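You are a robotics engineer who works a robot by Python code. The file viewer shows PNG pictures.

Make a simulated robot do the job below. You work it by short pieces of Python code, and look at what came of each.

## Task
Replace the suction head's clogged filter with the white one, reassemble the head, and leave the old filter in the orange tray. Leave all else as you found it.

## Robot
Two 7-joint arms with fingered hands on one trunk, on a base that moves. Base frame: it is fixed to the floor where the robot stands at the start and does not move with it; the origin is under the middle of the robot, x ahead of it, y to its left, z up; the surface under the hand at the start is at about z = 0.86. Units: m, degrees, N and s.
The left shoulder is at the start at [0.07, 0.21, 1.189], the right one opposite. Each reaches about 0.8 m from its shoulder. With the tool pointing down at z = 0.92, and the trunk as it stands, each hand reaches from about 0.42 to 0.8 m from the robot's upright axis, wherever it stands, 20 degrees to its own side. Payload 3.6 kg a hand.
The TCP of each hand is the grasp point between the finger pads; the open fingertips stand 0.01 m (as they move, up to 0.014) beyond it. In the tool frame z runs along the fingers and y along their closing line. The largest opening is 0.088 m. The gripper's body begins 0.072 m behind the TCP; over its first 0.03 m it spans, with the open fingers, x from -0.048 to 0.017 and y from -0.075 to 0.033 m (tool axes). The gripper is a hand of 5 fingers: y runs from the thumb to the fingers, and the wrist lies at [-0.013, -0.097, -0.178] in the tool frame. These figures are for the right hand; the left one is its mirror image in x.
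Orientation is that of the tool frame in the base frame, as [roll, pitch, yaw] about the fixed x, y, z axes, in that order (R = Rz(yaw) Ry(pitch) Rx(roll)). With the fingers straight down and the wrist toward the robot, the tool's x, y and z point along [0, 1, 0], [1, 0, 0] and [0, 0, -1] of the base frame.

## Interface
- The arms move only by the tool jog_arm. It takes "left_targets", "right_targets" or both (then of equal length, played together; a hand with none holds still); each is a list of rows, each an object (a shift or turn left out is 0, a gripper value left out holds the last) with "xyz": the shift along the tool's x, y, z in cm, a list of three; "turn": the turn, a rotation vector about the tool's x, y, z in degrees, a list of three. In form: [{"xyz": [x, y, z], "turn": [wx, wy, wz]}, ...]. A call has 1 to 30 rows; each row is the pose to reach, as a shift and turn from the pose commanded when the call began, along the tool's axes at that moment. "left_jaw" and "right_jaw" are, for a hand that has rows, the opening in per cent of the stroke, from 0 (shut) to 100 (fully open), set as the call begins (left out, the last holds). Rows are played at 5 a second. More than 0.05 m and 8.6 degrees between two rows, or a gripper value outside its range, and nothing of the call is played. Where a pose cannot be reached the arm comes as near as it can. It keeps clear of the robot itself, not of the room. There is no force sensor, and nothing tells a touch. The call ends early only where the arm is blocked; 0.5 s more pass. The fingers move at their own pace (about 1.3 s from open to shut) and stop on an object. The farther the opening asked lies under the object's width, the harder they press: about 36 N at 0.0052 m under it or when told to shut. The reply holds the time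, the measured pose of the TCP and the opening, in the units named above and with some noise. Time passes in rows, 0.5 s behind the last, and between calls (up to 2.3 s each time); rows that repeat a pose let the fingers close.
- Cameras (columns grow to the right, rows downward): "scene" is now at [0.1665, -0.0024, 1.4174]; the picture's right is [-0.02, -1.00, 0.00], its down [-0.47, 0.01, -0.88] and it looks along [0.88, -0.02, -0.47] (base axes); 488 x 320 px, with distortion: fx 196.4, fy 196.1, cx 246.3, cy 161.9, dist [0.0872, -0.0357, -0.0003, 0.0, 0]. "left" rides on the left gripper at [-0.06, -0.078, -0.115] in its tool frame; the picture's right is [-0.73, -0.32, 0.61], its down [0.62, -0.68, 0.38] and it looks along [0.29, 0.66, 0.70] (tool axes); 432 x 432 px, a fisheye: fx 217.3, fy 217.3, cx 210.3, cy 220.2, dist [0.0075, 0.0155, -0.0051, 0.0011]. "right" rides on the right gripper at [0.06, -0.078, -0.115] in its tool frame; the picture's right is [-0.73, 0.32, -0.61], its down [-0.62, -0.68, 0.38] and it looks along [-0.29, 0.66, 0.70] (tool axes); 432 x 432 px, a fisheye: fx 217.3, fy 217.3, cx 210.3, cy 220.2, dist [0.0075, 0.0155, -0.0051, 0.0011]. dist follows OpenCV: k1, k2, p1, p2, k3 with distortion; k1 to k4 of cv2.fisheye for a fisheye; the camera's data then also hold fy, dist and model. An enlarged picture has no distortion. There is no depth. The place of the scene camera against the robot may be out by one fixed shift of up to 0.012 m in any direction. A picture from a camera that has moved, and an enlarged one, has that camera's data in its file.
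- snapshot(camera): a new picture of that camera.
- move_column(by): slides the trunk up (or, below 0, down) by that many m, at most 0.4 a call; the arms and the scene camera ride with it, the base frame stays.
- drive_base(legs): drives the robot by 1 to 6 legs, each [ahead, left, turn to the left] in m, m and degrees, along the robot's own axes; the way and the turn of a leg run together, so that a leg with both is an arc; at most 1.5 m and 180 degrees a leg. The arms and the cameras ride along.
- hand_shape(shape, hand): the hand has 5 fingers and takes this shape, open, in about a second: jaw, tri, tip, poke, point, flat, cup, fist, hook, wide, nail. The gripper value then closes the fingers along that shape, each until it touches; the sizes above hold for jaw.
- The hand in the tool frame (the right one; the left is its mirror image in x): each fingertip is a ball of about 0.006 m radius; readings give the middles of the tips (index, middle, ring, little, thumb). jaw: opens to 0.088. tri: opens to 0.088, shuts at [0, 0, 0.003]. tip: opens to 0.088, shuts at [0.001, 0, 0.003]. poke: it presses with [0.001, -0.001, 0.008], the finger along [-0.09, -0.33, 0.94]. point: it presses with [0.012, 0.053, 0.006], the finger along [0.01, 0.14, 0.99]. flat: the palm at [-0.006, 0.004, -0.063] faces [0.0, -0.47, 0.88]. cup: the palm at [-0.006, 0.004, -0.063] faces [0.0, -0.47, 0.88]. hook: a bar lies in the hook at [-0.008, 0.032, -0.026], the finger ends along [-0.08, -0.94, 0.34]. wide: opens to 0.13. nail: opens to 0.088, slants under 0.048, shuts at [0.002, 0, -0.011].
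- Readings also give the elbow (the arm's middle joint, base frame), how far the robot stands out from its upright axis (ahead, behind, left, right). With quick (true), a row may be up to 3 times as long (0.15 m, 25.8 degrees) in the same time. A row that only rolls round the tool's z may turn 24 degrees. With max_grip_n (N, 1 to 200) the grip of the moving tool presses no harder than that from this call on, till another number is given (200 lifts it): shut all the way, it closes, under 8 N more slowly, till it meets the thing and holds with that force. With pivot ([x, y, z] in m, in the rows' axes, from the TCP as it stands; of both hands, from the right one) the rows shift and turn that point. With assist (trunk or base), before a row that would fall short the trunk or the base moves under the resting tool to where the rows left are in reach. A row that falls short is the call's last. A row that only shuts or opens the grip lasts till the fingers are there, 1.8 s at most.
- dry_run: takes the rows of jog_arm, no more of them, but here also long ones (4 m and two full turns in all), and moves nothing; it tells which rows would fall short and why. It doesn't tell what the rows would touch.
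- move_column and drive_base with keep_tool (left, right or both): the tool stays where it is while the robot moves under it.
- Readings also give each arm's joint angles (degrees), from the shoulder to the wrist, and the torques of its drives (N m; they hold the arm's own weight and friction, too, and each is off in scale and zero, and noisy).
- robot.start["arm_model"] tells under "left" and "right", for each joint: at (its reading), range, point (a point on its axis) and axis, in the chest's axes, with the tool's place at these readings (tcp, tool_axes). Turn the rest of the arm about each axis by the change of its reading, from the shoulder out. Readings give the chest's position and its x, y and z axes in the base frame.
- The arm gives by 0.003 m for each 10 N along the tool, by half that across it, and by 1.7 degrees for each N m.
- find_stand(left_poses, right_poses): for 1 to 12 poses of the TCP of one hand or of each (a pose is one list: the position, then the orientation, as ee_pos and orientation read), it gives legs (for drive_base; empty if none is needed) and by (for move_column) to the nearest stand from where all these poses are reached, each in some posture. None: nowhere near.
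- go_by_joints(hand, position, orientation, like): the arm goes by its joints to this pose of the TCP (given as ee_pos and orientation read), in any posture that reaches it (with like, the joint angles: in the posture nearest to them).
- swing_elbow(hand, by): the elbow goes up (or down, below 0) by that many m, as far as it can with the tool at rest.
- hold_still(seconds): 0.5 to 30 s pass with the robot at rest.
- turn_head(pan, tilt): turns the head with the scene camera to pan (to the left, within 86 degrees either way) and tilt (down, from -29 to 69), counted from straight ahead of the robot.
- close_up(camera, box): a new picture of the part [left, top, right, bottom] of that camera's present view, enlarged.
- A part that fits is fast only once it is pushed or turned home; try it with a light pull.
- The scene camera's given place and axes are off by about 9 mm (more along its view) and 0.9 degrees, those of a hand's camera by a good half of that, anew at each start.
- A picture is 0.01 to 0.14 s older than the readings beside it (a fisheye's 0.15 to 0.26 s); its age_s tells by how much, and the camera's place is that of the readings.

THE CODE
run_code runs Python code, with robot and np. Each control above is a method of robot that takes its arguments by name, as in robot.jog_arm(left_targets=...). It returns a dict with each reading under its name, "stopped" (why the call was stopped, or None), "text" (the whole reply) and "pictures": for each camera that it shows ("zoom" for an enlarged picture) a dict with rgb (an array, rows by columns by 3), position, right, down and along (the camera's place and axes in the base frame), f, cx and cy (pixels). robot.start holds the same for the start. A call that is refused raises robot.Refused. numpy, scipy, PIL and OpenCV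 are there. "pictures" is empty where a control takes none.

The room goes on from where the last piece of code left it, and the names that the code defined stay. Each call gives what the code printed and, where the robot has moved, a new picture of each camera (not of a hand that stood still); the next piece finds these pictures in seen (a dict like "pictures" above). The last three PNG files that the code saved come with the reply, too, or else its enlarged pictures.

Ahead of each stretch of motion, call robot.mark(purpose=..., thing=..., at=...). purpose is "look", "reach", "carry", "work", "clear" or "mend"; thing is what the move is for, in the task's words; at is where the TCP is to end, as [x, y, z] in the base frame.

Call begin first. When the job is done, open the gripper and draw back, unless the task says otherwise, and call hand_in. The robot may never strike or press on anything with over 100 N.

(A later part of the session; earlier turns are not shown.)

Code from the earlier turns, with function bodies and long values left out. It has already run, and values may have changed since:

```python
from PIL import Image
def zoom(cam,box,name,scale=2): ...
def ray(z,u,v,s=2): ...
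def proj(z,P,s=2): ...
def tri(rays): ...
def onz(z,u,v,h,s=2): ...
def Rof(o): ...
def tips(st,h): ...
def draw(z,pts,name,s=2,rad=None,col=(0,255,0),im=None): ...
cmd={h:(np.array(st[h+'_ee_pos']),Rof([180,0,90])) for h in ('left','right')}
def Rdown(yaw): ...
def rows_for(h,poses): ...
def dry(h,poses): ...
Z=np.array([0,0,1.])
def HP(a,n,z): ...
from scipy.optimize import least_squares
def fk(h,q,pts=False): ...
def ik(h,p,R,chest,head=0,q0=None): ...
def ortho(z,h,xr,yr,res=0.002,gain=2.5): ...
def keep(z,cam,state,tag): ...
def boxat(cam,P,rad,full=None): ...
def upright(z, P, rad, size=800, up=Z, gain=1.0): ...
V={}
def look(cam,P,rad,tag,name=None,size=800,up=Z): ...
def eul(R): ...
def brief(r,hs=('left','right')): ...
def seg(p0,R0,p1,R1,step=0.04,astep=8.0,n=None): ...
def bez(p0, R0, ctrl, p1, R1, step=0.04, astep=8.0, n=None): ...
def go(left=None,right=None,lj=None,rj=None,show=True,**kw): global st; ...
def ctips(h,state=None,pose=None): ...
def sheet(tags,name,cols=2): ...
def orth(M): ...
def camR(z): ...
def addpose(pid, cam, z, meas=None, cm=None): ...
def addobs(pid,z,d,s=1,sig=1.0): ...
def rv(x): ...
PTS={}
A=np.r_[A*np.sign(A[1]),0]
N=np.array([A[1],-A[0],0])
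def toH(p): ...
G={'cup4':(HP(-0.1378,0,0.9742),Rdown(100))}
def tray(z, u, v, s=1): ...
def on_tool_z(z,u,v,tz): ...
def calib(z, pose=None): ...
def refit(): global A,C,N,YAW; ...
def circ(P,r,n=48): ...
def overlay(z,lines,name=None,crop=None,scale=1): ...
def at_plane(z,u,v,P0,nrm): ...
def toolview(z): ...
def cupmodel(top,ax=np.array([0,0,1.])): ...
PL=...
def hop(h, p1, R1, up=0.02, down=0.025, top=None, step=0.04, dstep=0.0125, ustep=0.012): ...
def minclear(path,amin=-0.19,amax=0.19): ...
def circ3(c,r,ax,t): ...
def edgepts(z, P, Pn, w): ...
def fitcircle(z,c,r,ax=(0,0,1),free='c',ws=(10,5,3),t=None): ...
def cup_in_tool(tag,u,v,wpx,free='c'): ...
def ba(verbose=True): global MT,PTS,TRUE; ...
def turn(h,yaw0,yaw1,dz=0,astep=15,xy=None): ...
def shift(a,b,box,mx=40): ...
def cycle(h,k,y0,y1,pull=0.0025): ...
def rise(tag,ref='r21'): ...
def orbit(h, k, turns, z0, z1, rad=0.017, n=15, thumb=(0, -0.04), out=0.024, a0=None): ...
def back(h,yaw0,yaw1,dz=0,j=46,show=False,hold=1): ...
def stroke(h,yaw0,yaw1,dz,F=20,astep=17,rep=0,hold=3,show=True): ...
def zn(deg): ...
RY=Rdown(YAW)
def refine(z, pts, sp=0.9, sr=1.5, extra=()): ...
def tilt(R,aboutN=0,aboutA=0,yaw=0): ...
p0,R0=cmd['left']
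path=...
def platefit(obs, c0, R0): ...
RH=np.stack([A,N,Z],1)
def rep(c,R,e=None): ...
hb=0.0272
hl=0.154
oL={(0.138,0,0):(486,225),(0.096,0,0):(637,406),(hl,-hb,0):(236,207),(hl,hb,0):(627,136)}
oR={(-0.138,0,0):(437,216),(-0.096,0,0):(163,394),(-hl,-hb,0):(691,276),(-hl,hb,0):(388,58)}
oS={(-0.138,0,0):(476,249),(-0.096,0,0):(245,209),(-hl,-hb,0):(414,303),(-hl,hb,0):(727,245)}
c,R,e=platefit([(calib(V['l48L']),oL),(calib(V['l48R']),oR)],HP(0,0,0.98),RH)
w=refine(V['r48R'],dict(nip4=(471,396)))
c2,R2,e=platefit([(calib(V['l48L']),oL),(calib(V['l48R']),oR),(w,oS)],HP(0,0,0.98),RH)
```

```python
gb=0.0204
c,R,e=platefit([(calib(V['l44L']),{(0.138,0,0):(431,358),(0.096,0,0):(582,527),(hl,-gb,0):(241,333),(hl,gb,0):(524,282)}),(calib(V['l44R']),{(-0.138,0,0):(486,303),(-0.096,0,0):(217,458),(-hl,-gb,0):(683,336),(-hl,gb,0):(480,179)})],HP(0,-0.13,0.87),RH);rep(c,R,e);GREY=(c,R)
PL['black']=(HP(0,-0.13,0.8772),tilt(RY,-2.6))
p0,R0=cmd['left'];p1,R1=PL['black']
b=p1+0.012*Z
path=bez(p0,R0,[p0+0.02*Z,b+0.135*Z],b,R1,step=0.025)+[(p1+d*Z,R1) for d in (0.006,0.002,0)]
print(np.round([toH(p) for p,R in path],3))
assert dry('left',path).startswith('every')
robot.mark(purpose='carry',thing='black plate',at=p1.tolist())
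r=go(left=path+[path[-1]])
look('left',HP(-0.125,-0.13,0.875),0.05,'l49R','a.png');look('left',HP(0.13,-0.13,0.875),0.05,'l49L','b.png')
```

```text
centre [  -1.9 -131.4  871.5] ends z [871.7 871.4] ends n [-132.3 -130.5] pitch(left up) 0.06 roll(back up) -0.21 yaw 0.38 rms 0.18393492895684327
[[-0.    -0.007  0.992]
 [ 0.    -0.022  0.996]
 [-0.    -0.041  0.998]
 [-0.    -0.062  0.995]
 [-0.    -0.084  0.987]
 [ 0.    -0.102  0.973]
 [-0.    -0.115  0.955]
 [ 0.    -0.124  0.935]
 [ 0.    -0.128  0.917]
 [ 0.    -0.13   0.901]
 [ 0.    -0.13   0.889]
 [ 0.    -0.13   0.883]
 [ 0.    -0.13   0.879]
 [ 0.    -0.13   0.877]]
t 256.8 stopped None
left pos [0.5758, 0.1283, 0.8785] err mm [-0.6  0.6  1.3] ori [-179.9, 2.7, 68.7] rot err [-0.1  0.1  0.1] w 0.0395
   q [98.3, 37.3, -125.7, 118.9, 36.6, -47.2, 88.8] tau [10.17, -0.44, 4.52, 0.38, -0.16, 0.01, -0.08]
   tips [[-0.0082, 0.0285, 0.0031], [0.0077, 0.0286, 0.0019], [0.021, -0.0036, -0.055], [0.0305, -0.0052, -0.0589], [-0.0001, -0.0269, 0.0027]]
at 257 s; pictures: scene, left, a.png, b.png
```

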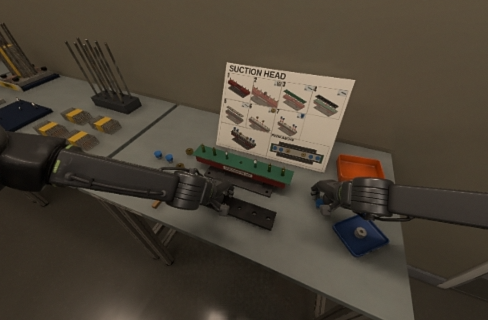

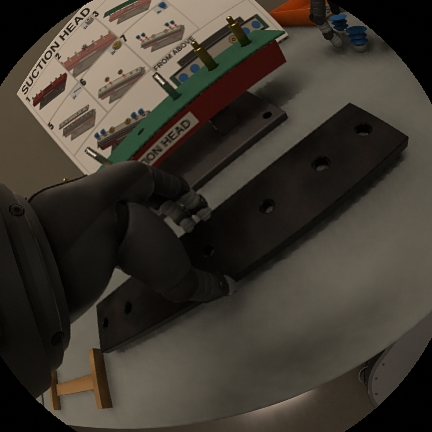

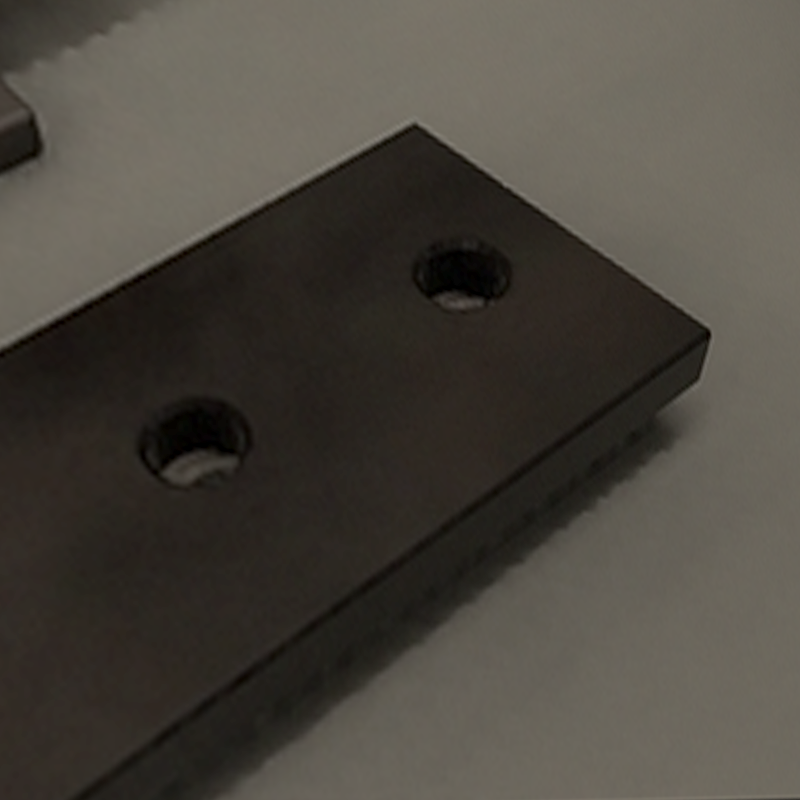

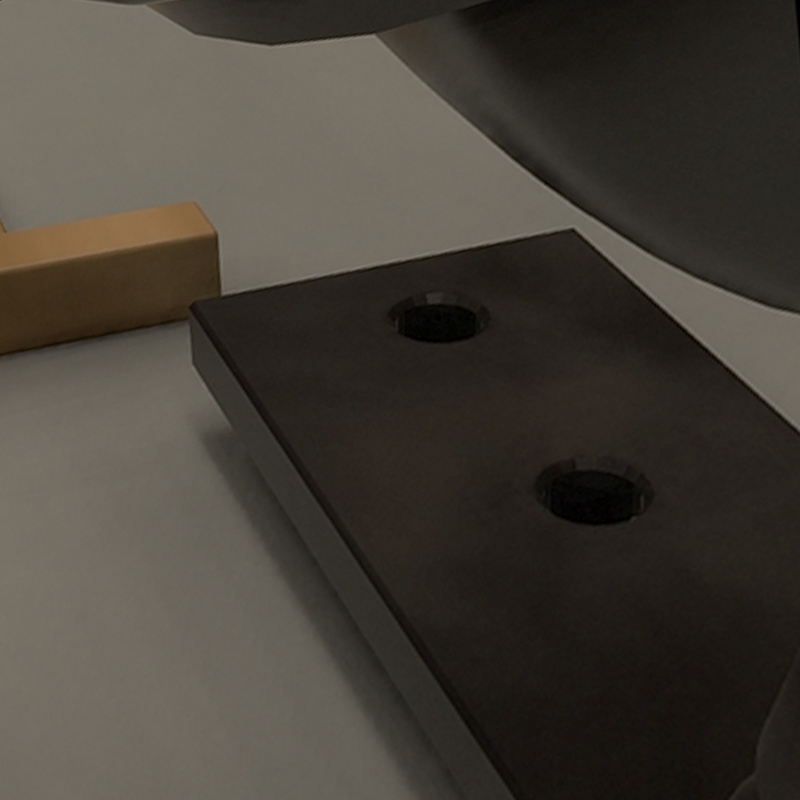

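```python
robot.mark(purpose='clear',thing='black plate',at=(cmd['left'][0]+0.02*Z).tolist())
r=go(left=[cmd['left']],lj=80,show=False)
look('left',HP(-0.125,-0.13,0.875),0.05,'l50R');look('left',HP(0.13,-0.13,0.875),0.05,'l50L')
G['green']=(HP(0,0,0.9297),RY)
p0,R0=cmd['left'];p1,R1=G['green']
a=p0+0.018*Z;b=p1+0.024*Z
path=seg(p0,R0,a,R0,n=1)+bez(a,R0,[a+0.125*Z,b+0.06*Z],b,R1,step=0.035)+[(p1+d*Z,R1) for d in (0.012,0.004,0,0,0)]
print(np.round([toH(p) for p,R in path],3))
robot.mark(purpose='reach',thing='green gasket',at=p1.tolist())
r=go(left=path)
look('right',HP(0,-0.02,0.93),0.05,'r51','a.png');look('left',HP(0,0,0.928),0.055,'l51','b.png');look('right',HP(-0.135,-0.005,0.935),0.045,'r51R','c.png')
_=look('left',HP(-0.13,-0.005,0.935),0.055,'l51R');_=look('left',HP(0.135,-0.005,0.935),0.055,'l51L')
```

```text
[[ 0.    -0.13   0.895]
 [ 0.    -0.129  0.911]
 [ 0.    -0.125  0.932]
 [-0.    -0.115  0.957]
 [ 0.    -0.097  0.979]
 [ 0.    -0.07   0.993]
 [-0.    -0.042  0.995]
 [ 0.    -0.017  0.985]
 [-0.    -0.003  0.969]
 [ 0.     0.     0.954]
 [ 0.     0.     0.942]
 [ 0.     0.     0.934]
 [ 0.     0.     0.93 ]
 [ 0.     0.     0.93 ]
 [ 0.     0.     0.93 ]]
t 261.9 stopped None
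left pos [0.6968, 0.0803, 0.9301] err mm [-0.6  0.1  0.4] ori [-179.9, 0.1, 68.5] rot err [-0.1  0.1 -0.1] w 0.0717
   q [102.8, 20.7, -123.4, 90.0, 64.7, -38.8, 66.7] tau [15.24, 0.02, 6.06, -1.57, -0.23, 0.23, -0.05]
   tips [[-0.0083, 0.0408, 0.0041], [0.0069, 0.0415, 0.0033], [0.0193, -0.0061, -0.0471], [0.0309, -0.0072, -0.0525], [0.0001, -0.0423, 0.0036]]
at 262 s; pictures: scene, left, a.png, b.png, c.png
```

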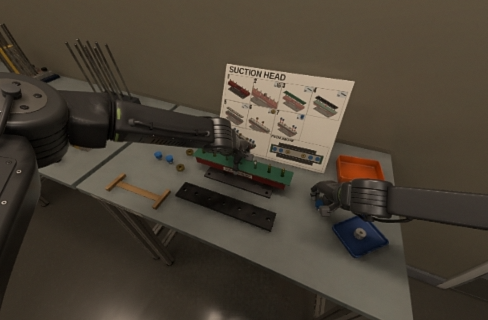

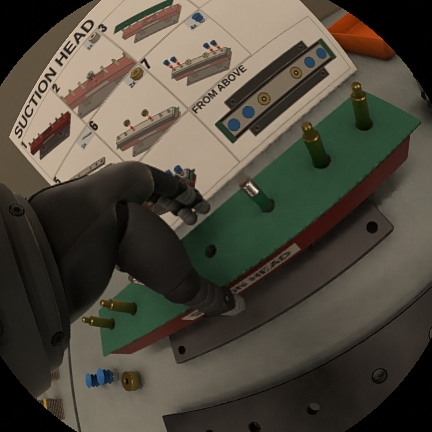

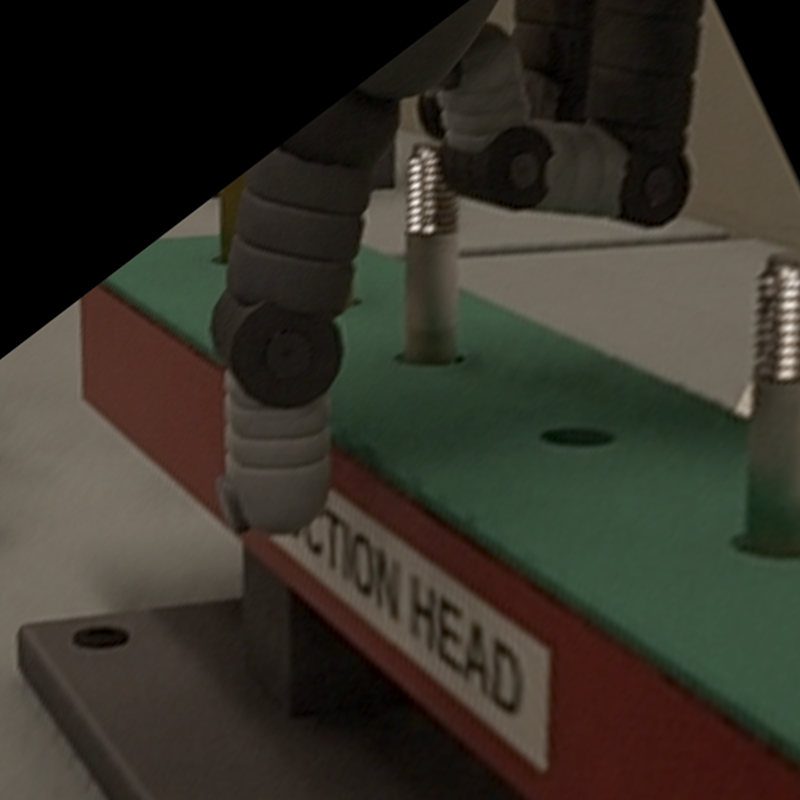

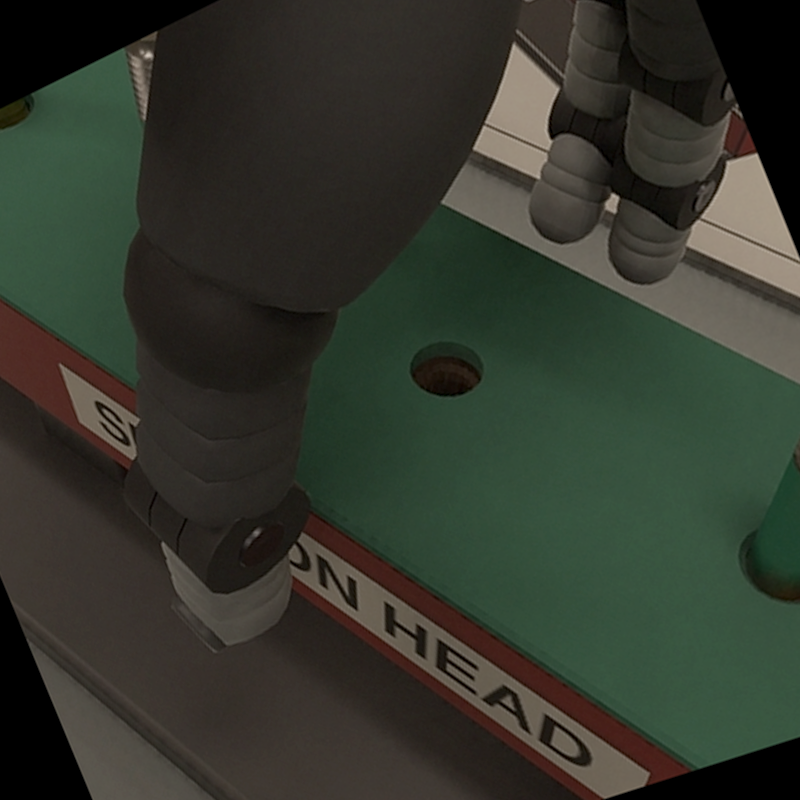

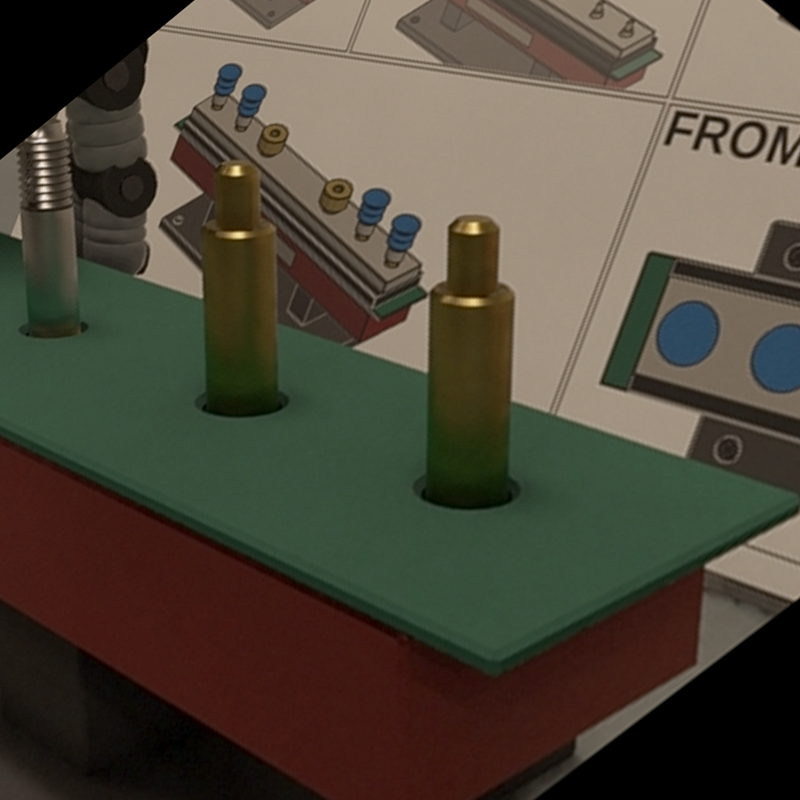

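```python
w=refine(V['r51'],dict(baseholeL=(101,637),redFLbot=(83,399)))
print('thumb',toH(at_plane(w,278,485,HP(0.0,0,0),A)),'hole',toH(at_plane(w,577,437,HP(0,0,0),A)))
w=refine(V['r51R'],dict(nip4=(473,221),nip3=(237,165)))
print('gasket corner top/bottom',toH(at_plane(w,494,657,HP(0,-0.027,0),N)),toH(at_plane(w,494,675,HP(0,-0.027,0),N)),toH(at_plane(w,467,490,HP(-0.138,0,0),A)))
print('hole in tool',on_tool_z(V['l51'],446,369,0.001),on_tool_z(V['l51'],446,369,0.002))
Image.fromarray(np.hstack([V['l51L']['rgb'],V['l51R']['rgb']])).save('a.png')
```

```text
thumb [-0.     -0.042   0.9268] hole [-0.     -0.0004  0.9292]
gasket corner top/bottom [-0.1662 -0.027   0.9277] [-0.1663 -0.027   0.9258] [-0.138  -0.0002  0.9287]
hole in tool [0.0009 0.0009 0.001 ] [0.0014 0.0016 0.002 ]
at 262 s; pictures: a.png
```

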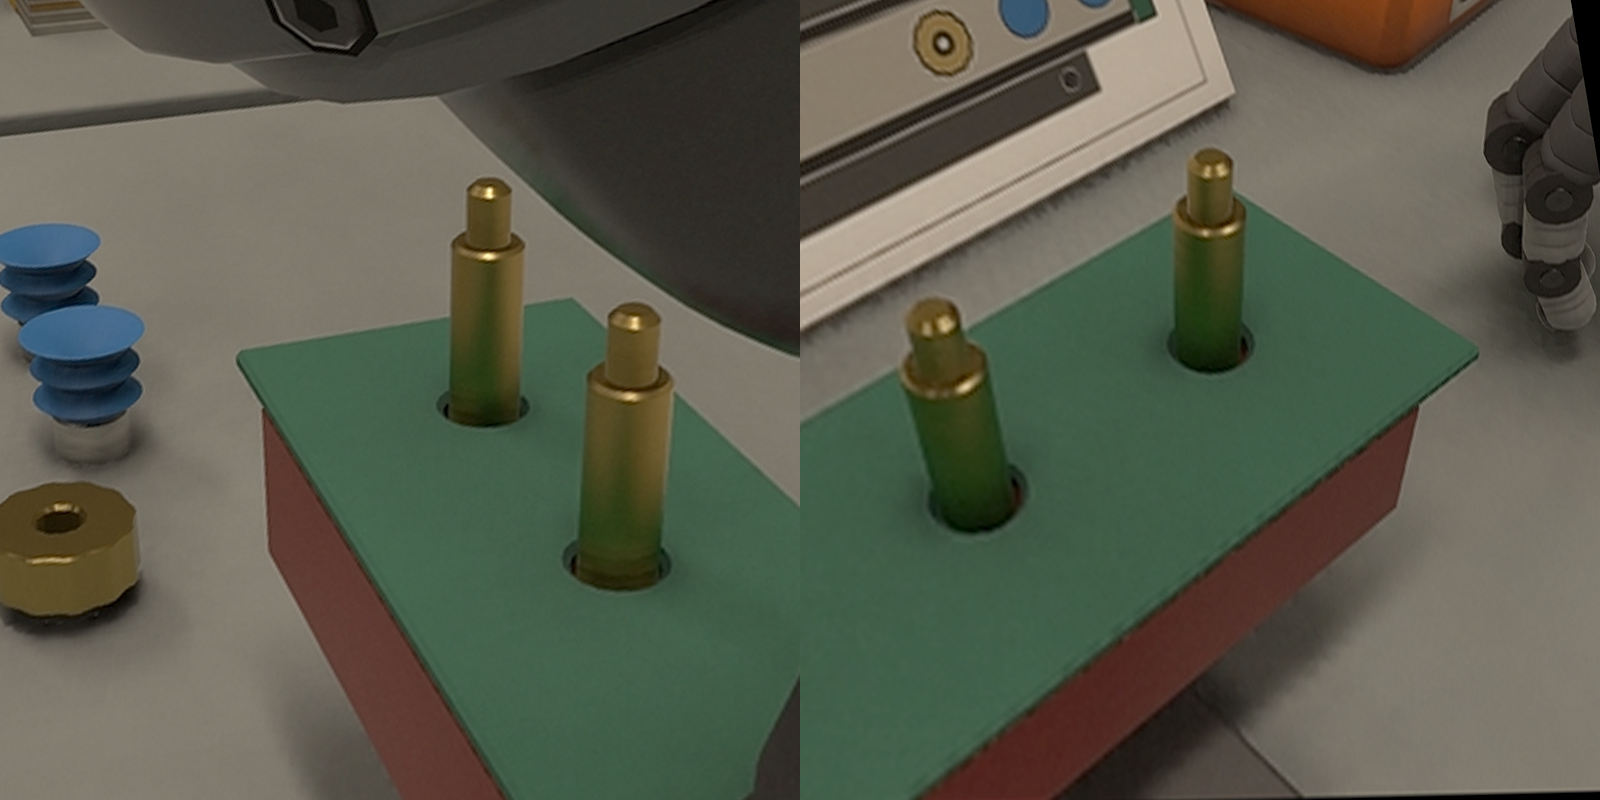

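```python
p0,R0=cmd['left']
robot.mark(purpose='work',thing='green gasket',at=(p0+0.045*Z).tolist())
r=go(left=[cmd['left']],lj=0,max_grip_n=8)
look('right',HP(0,-0.02,0.93),0.05,'r52','a.png')
r=go(left=[(p0+d*Z,R0) for d in (0.001,0.003,0.005,0.007,0.007,0.007)])
look('right',HP(0,-0.02,0.93),0.05,'r53','b.png');look('right',HP(-0.135,-0.005,0.935),0.045,'r53R','c.png')
```

```text
t 263.5 stopped None
left pos [0.696, 0.0814, 0.9319] err mm [-1.4  1.2  2.2] ori [-180.0, 0.0, 68.5] rot err [ 0.   0.  -0.1] w 0.0467
   q [103.0, 20.8, -123.3, 90.1, 64.8, -38.9, 66.6] tau [13.19, -0.31, 4.38, -0.45, 0.07, 0.06, -0.08]
   tips [[-0.0073, 0.0295, 0.0045], [0.0062, 0.0297, 0.0026], [0.0214, -0.006, -0.0506], [0.0299, -0.0056, -0.0545], [0.0001, -0.0287, 0.0018]]
t 264.8 stopped None
left pos [0.6965, 0.0822, 0.9361] err mm [-0.9  2.  -0.6] ori [-179.9, 0.1, 68.7] rot err [-0.1  0.1  0.1] w 0.0442
   q [103.6, 21.1, -123.0, 90.5, 65.6, -39.4, 66.1] tau [15.3, -0.4, 6.38, -1.2, -0.22, 0.23, -0.09]
   tips [[-0.008, 0.0291, 0.0032], [0.0067, 0.0286, 0.0028], [0.0207, -0.0036, -0.0551], [0.0312, -0.0046, -0.0583], [-0.0002, -0.0285, 0.0029]]
at 265 s; pictures: scene, left, a.png, b.png, c.png
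```

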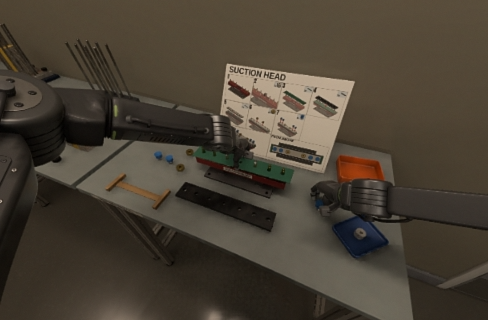

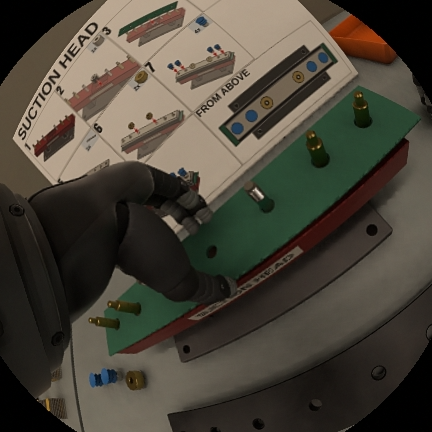

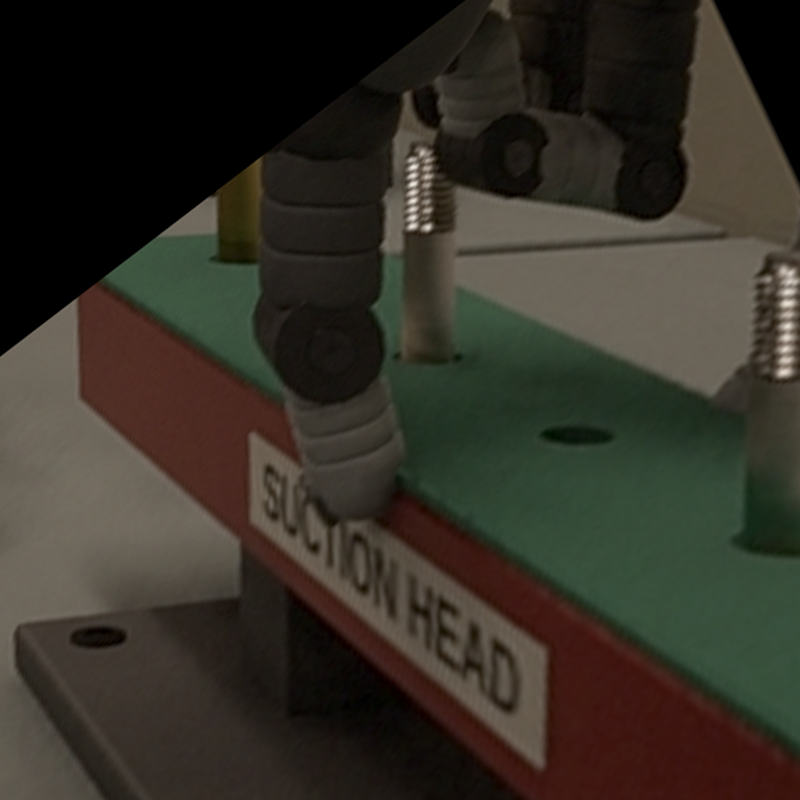

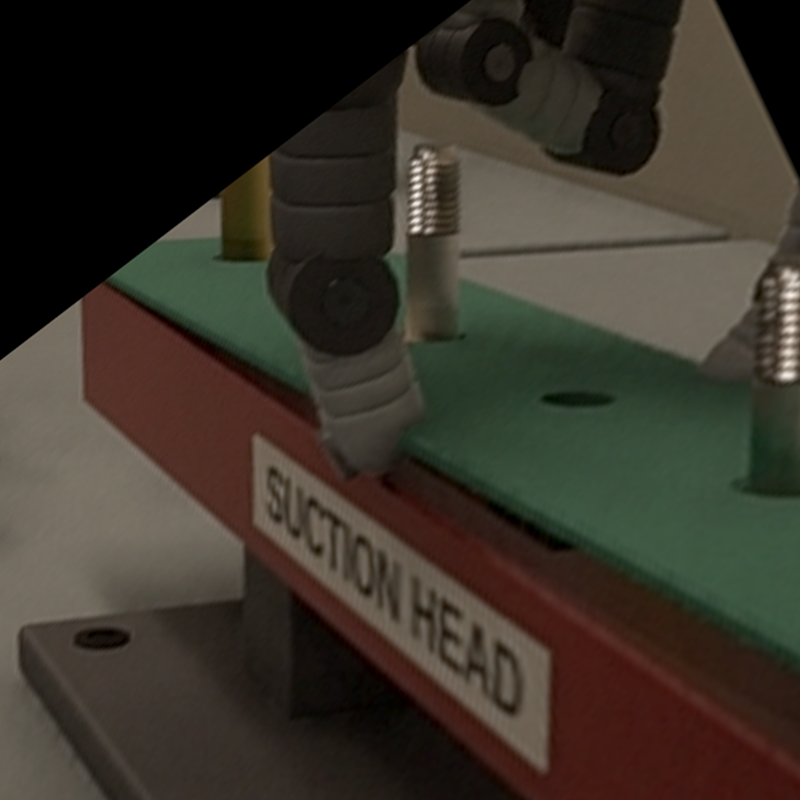

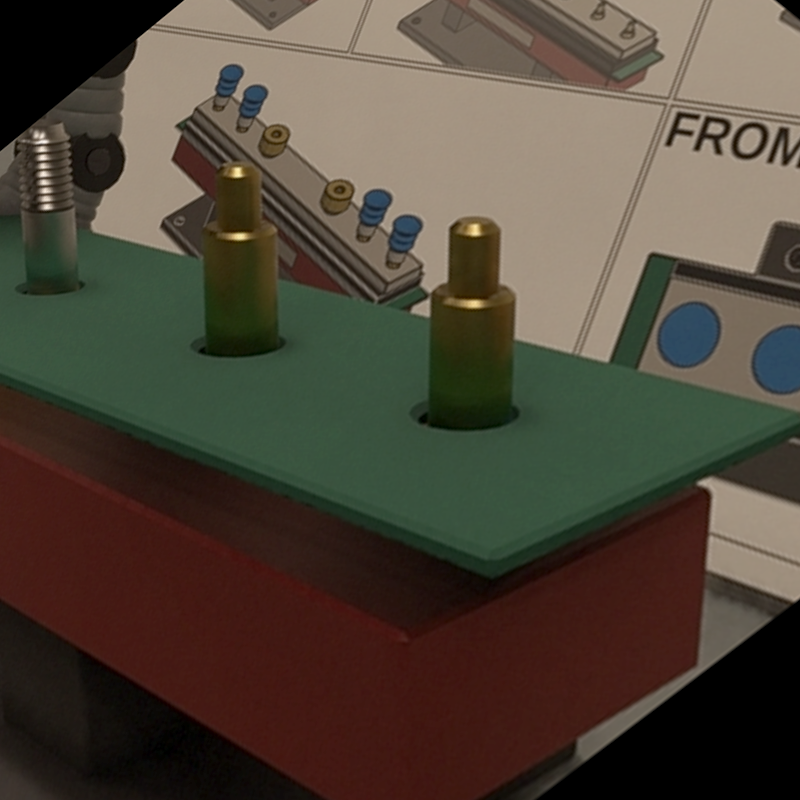

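```python
p0,R0=cmd['left']
path=[(p0+d*Z,tilt(RY,t)) for d,t in ((0.002,0.7),(0.005,1.4),(0.008,2.0),(0.011,2.0),(0.011,2.0),(0.011,2.0))]
r=go(left=path)
look('left',HP(-0.13,-0.005,0.945),0.055,'l54R','b.png');look('left',HP(0.135,-0.005,0.945),0.055,'l54L','a.png');look('right',HP(0,-0.02,0.935),0.05,'r54','c.png')
```

```text
t 266.1 stopped None
left pos [0.6982, 0.08, 0.9462] err mm [ 0.8 -0.2 -1.5] ori [-180.0, -1.8, 68.4] rot err [-0.2  0.1 -0.2] w 0.0442
   q [105.1, 20.6, -122.8, 91.2, 66.0, -41.5, 65.7] tau [15.65, 0.34, 6.37, -1.62, -0.28, 0.22, -0.11]
   tips [[-0.008, 0.0291, 0.0032], [0.0067, 0.0286, 0.0028], [0.021, -0.0036, -0.055], [0.0312, -0.0046, -0.0583], [-0.0002, -0.0285, 0.0029]]
at 266 s; pictures: scene, left, b.png, a.png, c.png
```

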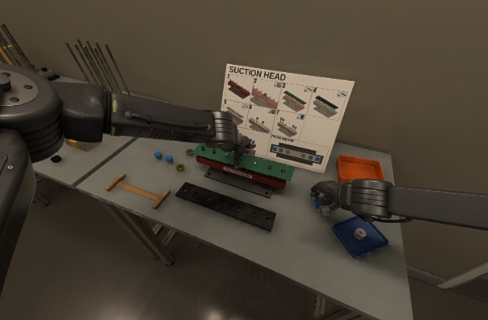

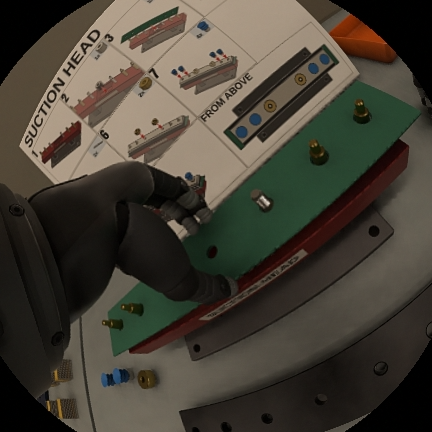

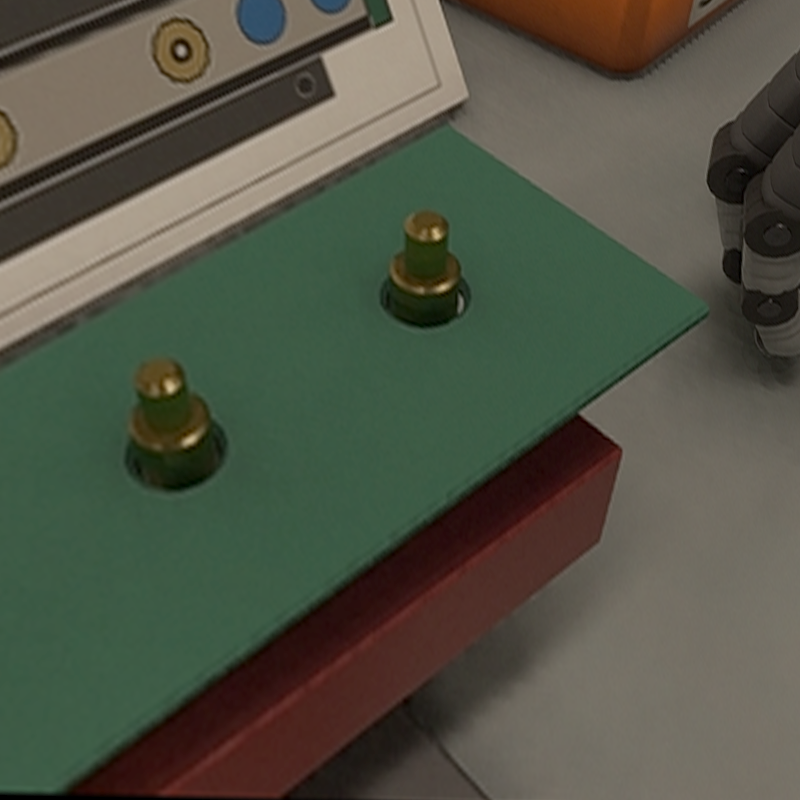

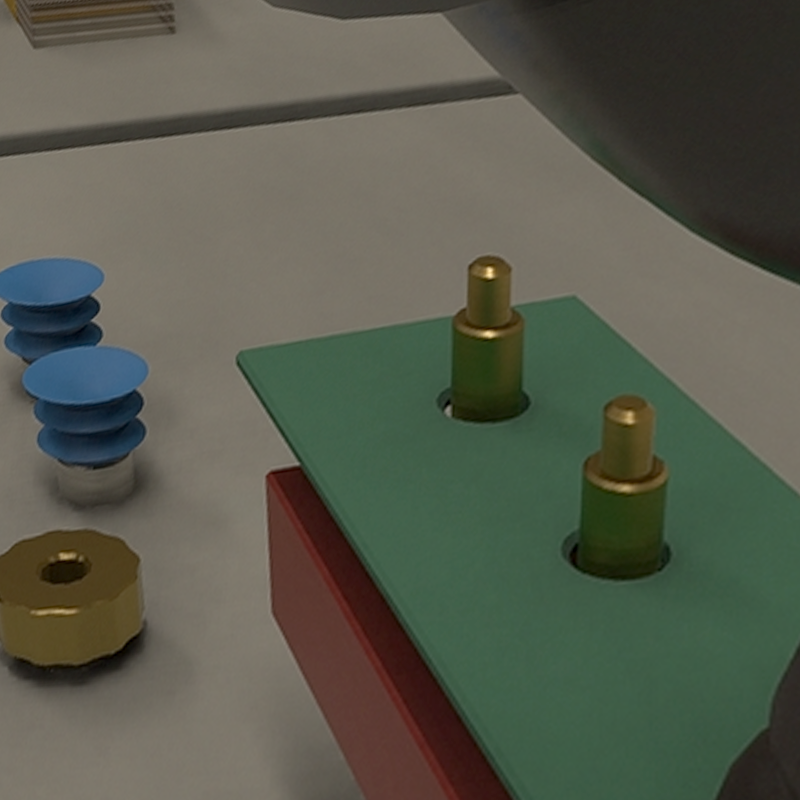

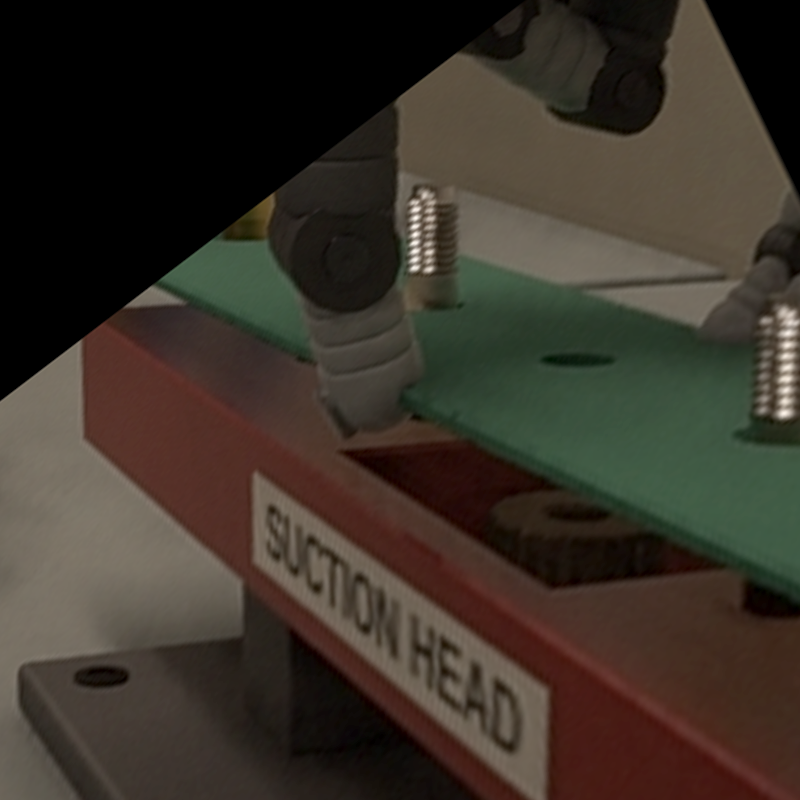

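```python
p0,R0=cmd['left']
path=[(p0+d*Z,tilt(RY,t)) for d,t in ((0.004,2.5),(0.01,3.0),(0.018,3.0),(0.026,3.0),(0.031,3.0),(0.031,3.0),(0.031,3.0))]
r=go(left=path)
look('left',HP(-0.13,-0.005,0.972),0.055,'l55R','b.png');look('left',HP(0.135,-0.005,0.972),0.055,'l55L','a.png');look('right',HP(-0.02,0,0.93),0.06,'r55','c.png')
```

```text
t 267.6 stopped None
left pos [0.6971, 0.0795, 0.9798] err mm [-0.3 -0.7  1.1] ori [179.9, -2.8, 68.5] rot err [-0.2 -0.  -0.1] w 0.0441
   q [109.7, 20.5, -122.5, 92.1, 71.2, -43.5, 62.6] tau [15.13, -0.69, 6.52, -1.92, -0.33, 0.18, -0.06]
   tips [[-0.008, 0.0291, 0.0032], [0.0067, 0.0286, 0.0028], [0.021, -0.0036, -0.055], [0.0312, -0.0046, -0.0583], [-0.0002, -0.0285, 0.0029]]
at 268 s; pictures: scene, left, b.png, a.png, c.png
```

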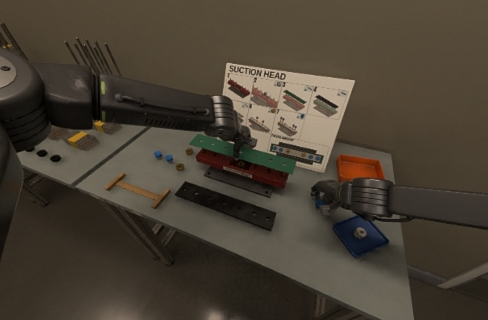

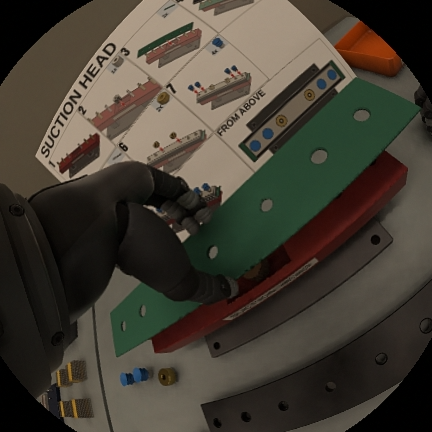

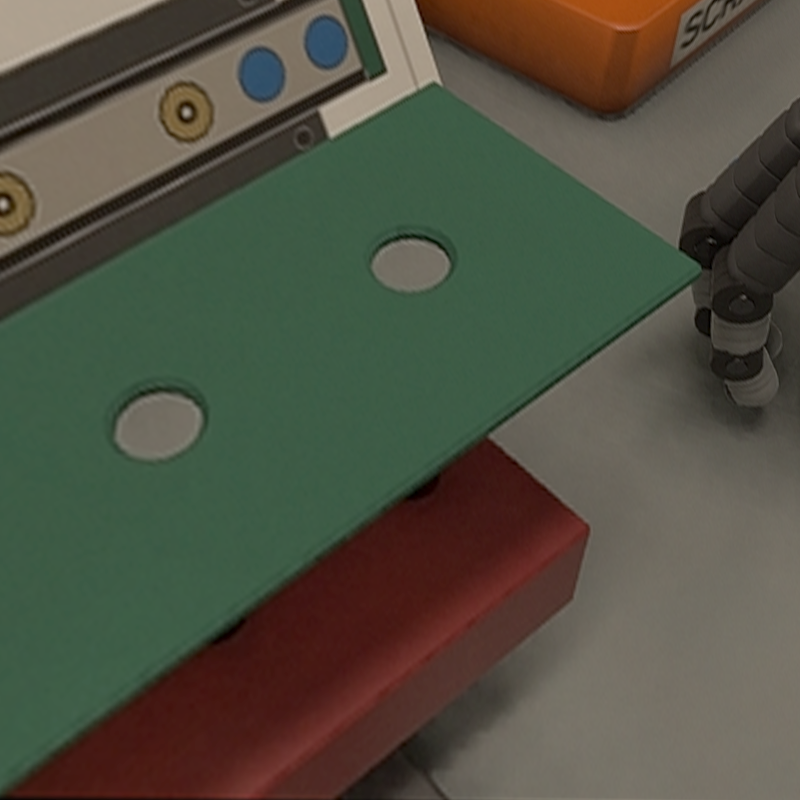

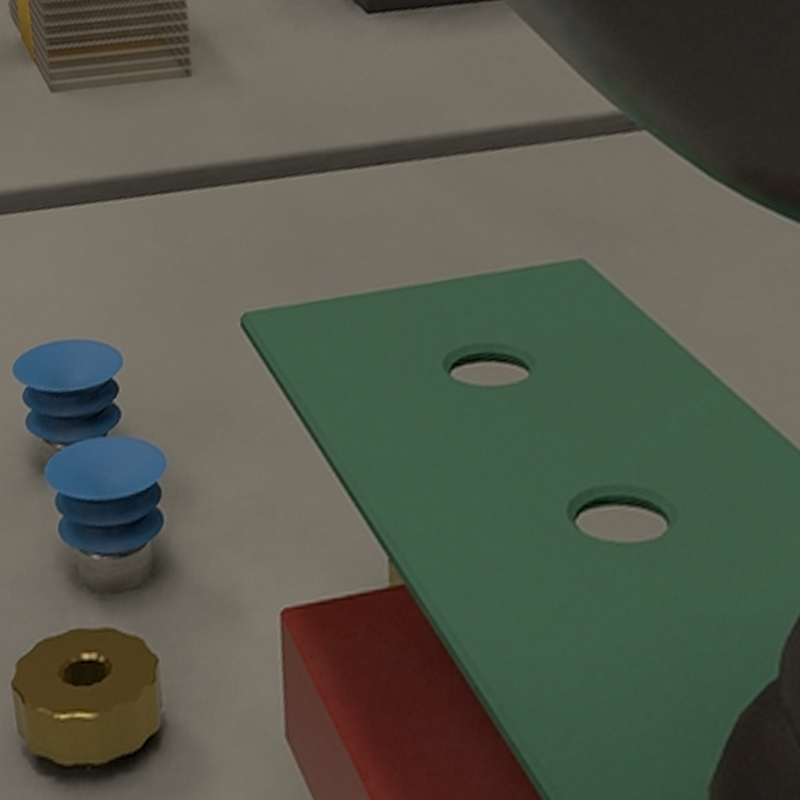

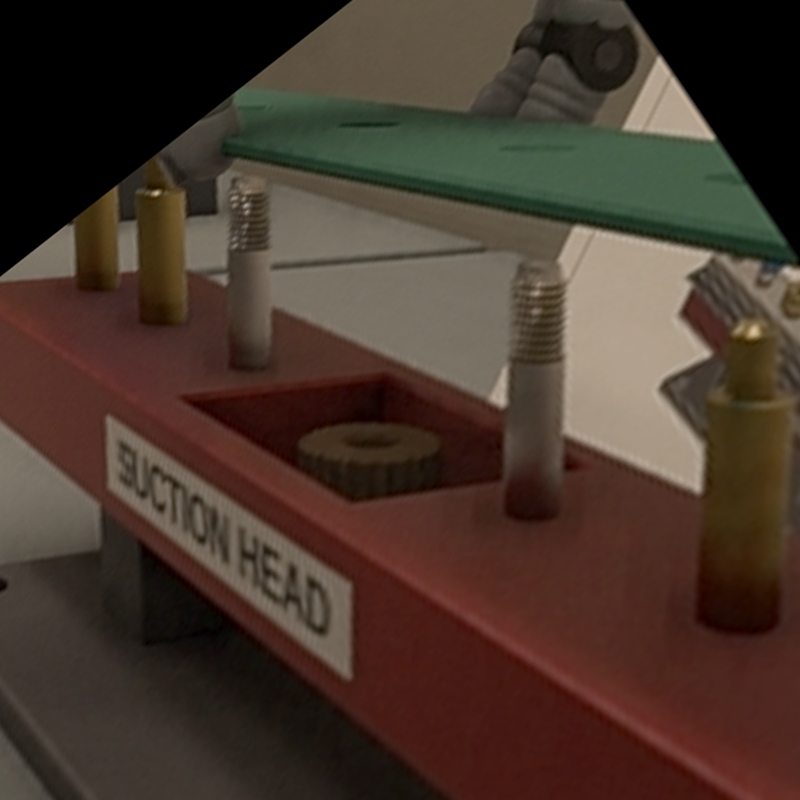

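```python
gl=0.1665;gw=0.027
oL={(0.138,0,0):(489,365),(0.096,0,0):(622,514),(gl,-gw,0):(244,316),(gl,gw,0):(583,259)}
oR={(-0.138,0,0):(413,260),(-0.096,0,0):(158,421),(-gl,-gw,0):(700,266),(-gl,gw,0):(434,84)}
c,R,e=platefit([(calib(V['l55L']),oL),(calib(V['l55R']),oR)],HP(0,0,0.975),RH);rep(c,R,e)
p0,R0=cmd['left'];p1=HP(0.15,-0.12,0.965)
path=bez(p0,R0,[p0+0.012*Z-0.03*N,p1+0.03*Z-0.05*A],p1,R0,step=0.03)
print(np.round([toH(p) for p,R in path],3));assert dry('left',path).startswith('every')
robot.mark(purpose='carry',thing='green gasket',at=p1.tolist())
r=go(left=path+[path[-1]]*2)
look('scene',HP(0,0,0.925),0.06,'s56','a.png');look('left',HP(0,0,0.925),0.06,'l56','b.png');look('right',PTS['filter'],0.03,'r56F','c.png')
```

```text
centre [ -0.7   0.4 978.2] ends z [974.2 982.1] ends n [-0.3  1.2] pitch(left up) -1.64 roll(back up) 0.53 yaw 0.31 rms 0.1582929618821688
[[ 0.004 -0.013  0.983]
 [ 0.016 -0.03   0.986]
 [ 0.032 -0.049  0.987]
 [ 0.052 -0.068  0.988]
 [ 0.074 -0.085  0.986]
 [ 0.097 -0.101  0.983]
 [ 0.118 -0.112  0.978]
 [ 0.137 -0.118  0.972]
 [ 0.15  -0.12   0.965]]
t 270.7 stopped None
left pos [0.6395, 0.2646, 0.9663] err mm [-1.   0.9  1.3] ori [179.9, -2.8, 68.5] rot err [-0.2 -0.  -0.1] w 0.0441
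   q [112.8, 55.5, -126.5, 112.2, 64.9, -41.4, 47.4] tau [12.23, -2.39, 6.89, -0.66, -0.35, 0.29, 0.0]
   tips [[-0.008, 0.0291, 0.0032], [0.0067, 0.0286, 0.0028], [0.021, -0.0036, -0.055], [0.0312, -0.0046, -0.0583], [-0.0002, -0.0285, 0.0029]]
at 271 s; pictures: scene, left, a.png, b.png, c.png
```

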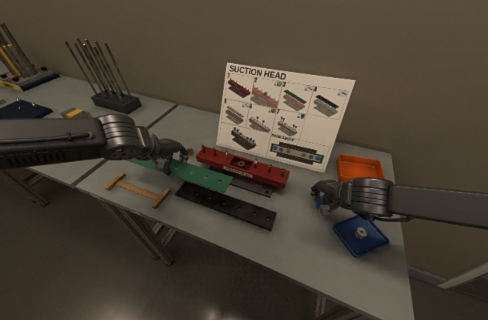

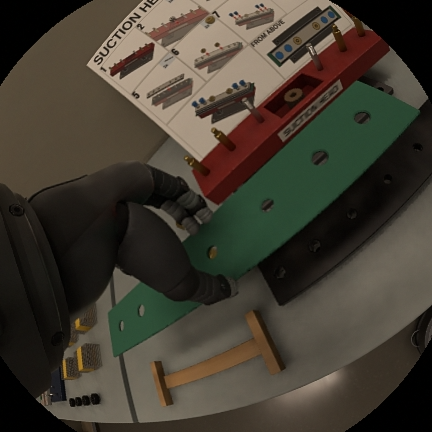

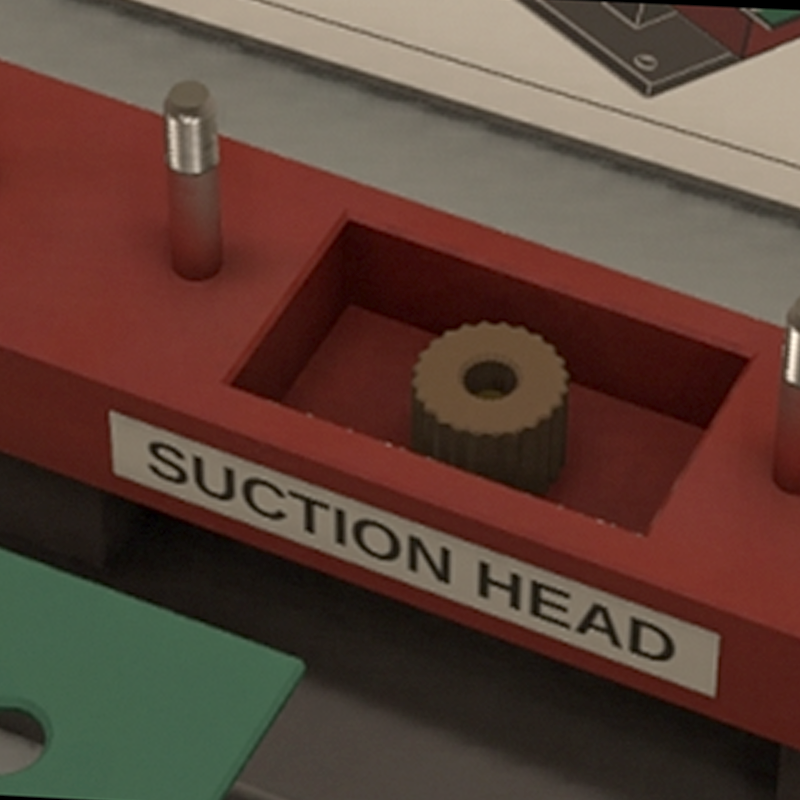

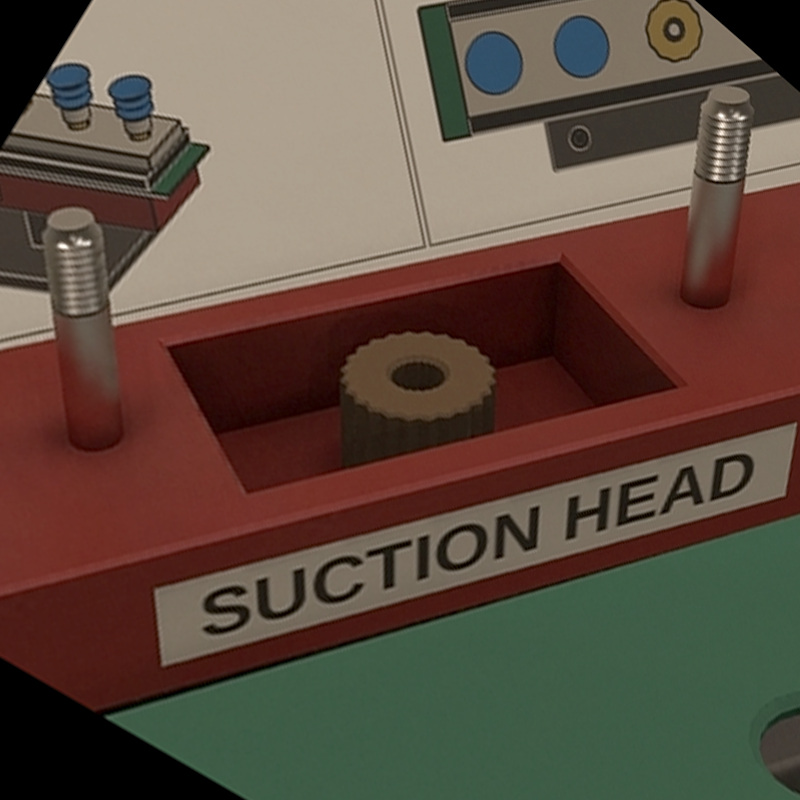

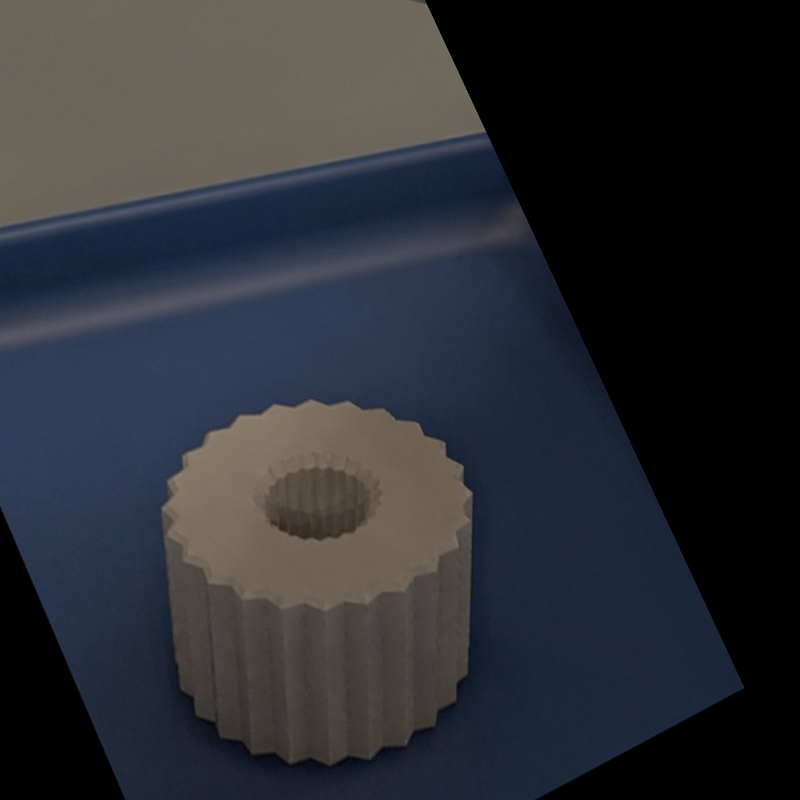

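```python
ws=calib(V['s56']);wl=calib(V['l56']);wr=refine(V['r55'],dict(nip3=(750,324)))
for k,o in dict(filt=[(490,379),(418,374),(370,439)],stud1=[(188,96),(70,219),(250,181)],pBL=[(347,217),(163,343),(385,373)],pFL=[(226,384),(246,492),(180,397)],pBR=[(755,357),(563,257),(590,466)],pFR=[(647,536),(686,386),(352,502)]).items():
    p,e=tri([ray(w,*uv,1) for w,uv in zip((ws,wl,wr),o)]);print(k,toH(p),e)
print('floor',toH(tri([ray(ws,350,304,1),ray(wl,219,430,1)])[0]),toH(tri([ray(ws,703,426,1),ray(wl,555,357,1)])[0]))
print('stud2',toH(tri([ray(wl,730,96,1),ray(wr,540,265,1)])[0]))
for w,a,b in ((ws,(410,380),(571,378)),(wl,(340,377),(497,372))): print('dia',np.linalg.norm(onz(w,*a,0.925,1)-onz(w,*b,0.925,1)))
look('scene',PTS['filter'],0.08,'s56F','a.png');look('scene',[0.74,-0.35,0.875],0.11,'s56T','b.png')
```

```text
filt [-0.0003 -0.0003  0.9243] [np.float64(0.3), np.float64(0.1), np.float64(0.4)]
stud1 [0.0498 0.0004 0.9611] [np.float64(0.5), np.float64(0.4), np.float64(0.3)]
pBL [0.034  0.0201 0.9259] [np.float64(0.5), np.float64(0.0), np.float64(0.5)]
pFL [ 0.0339 -0.0202  0.926 ] [np.float64(0.3), np.float64(0.2), np.float64(0.2)]
pBR [-0.0349  0.0198  0.9262] [np.float64(0.3), np.float64(0.1), np.float64(0.4)]
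pFR [-0.035  -0.0207  0.9262] [np.float64(0.1), np.float64(0.2), np.float64(0.2)]
floor [0.0291 0.0107 0.9154] [-0.0299  0.0126  0.9132]
stud2 [-0.0506  0.      0.9614]
dia 0.02418892508295047
dia 0.023885796554190413
at 271 s; pictures: a.png, b.png
```

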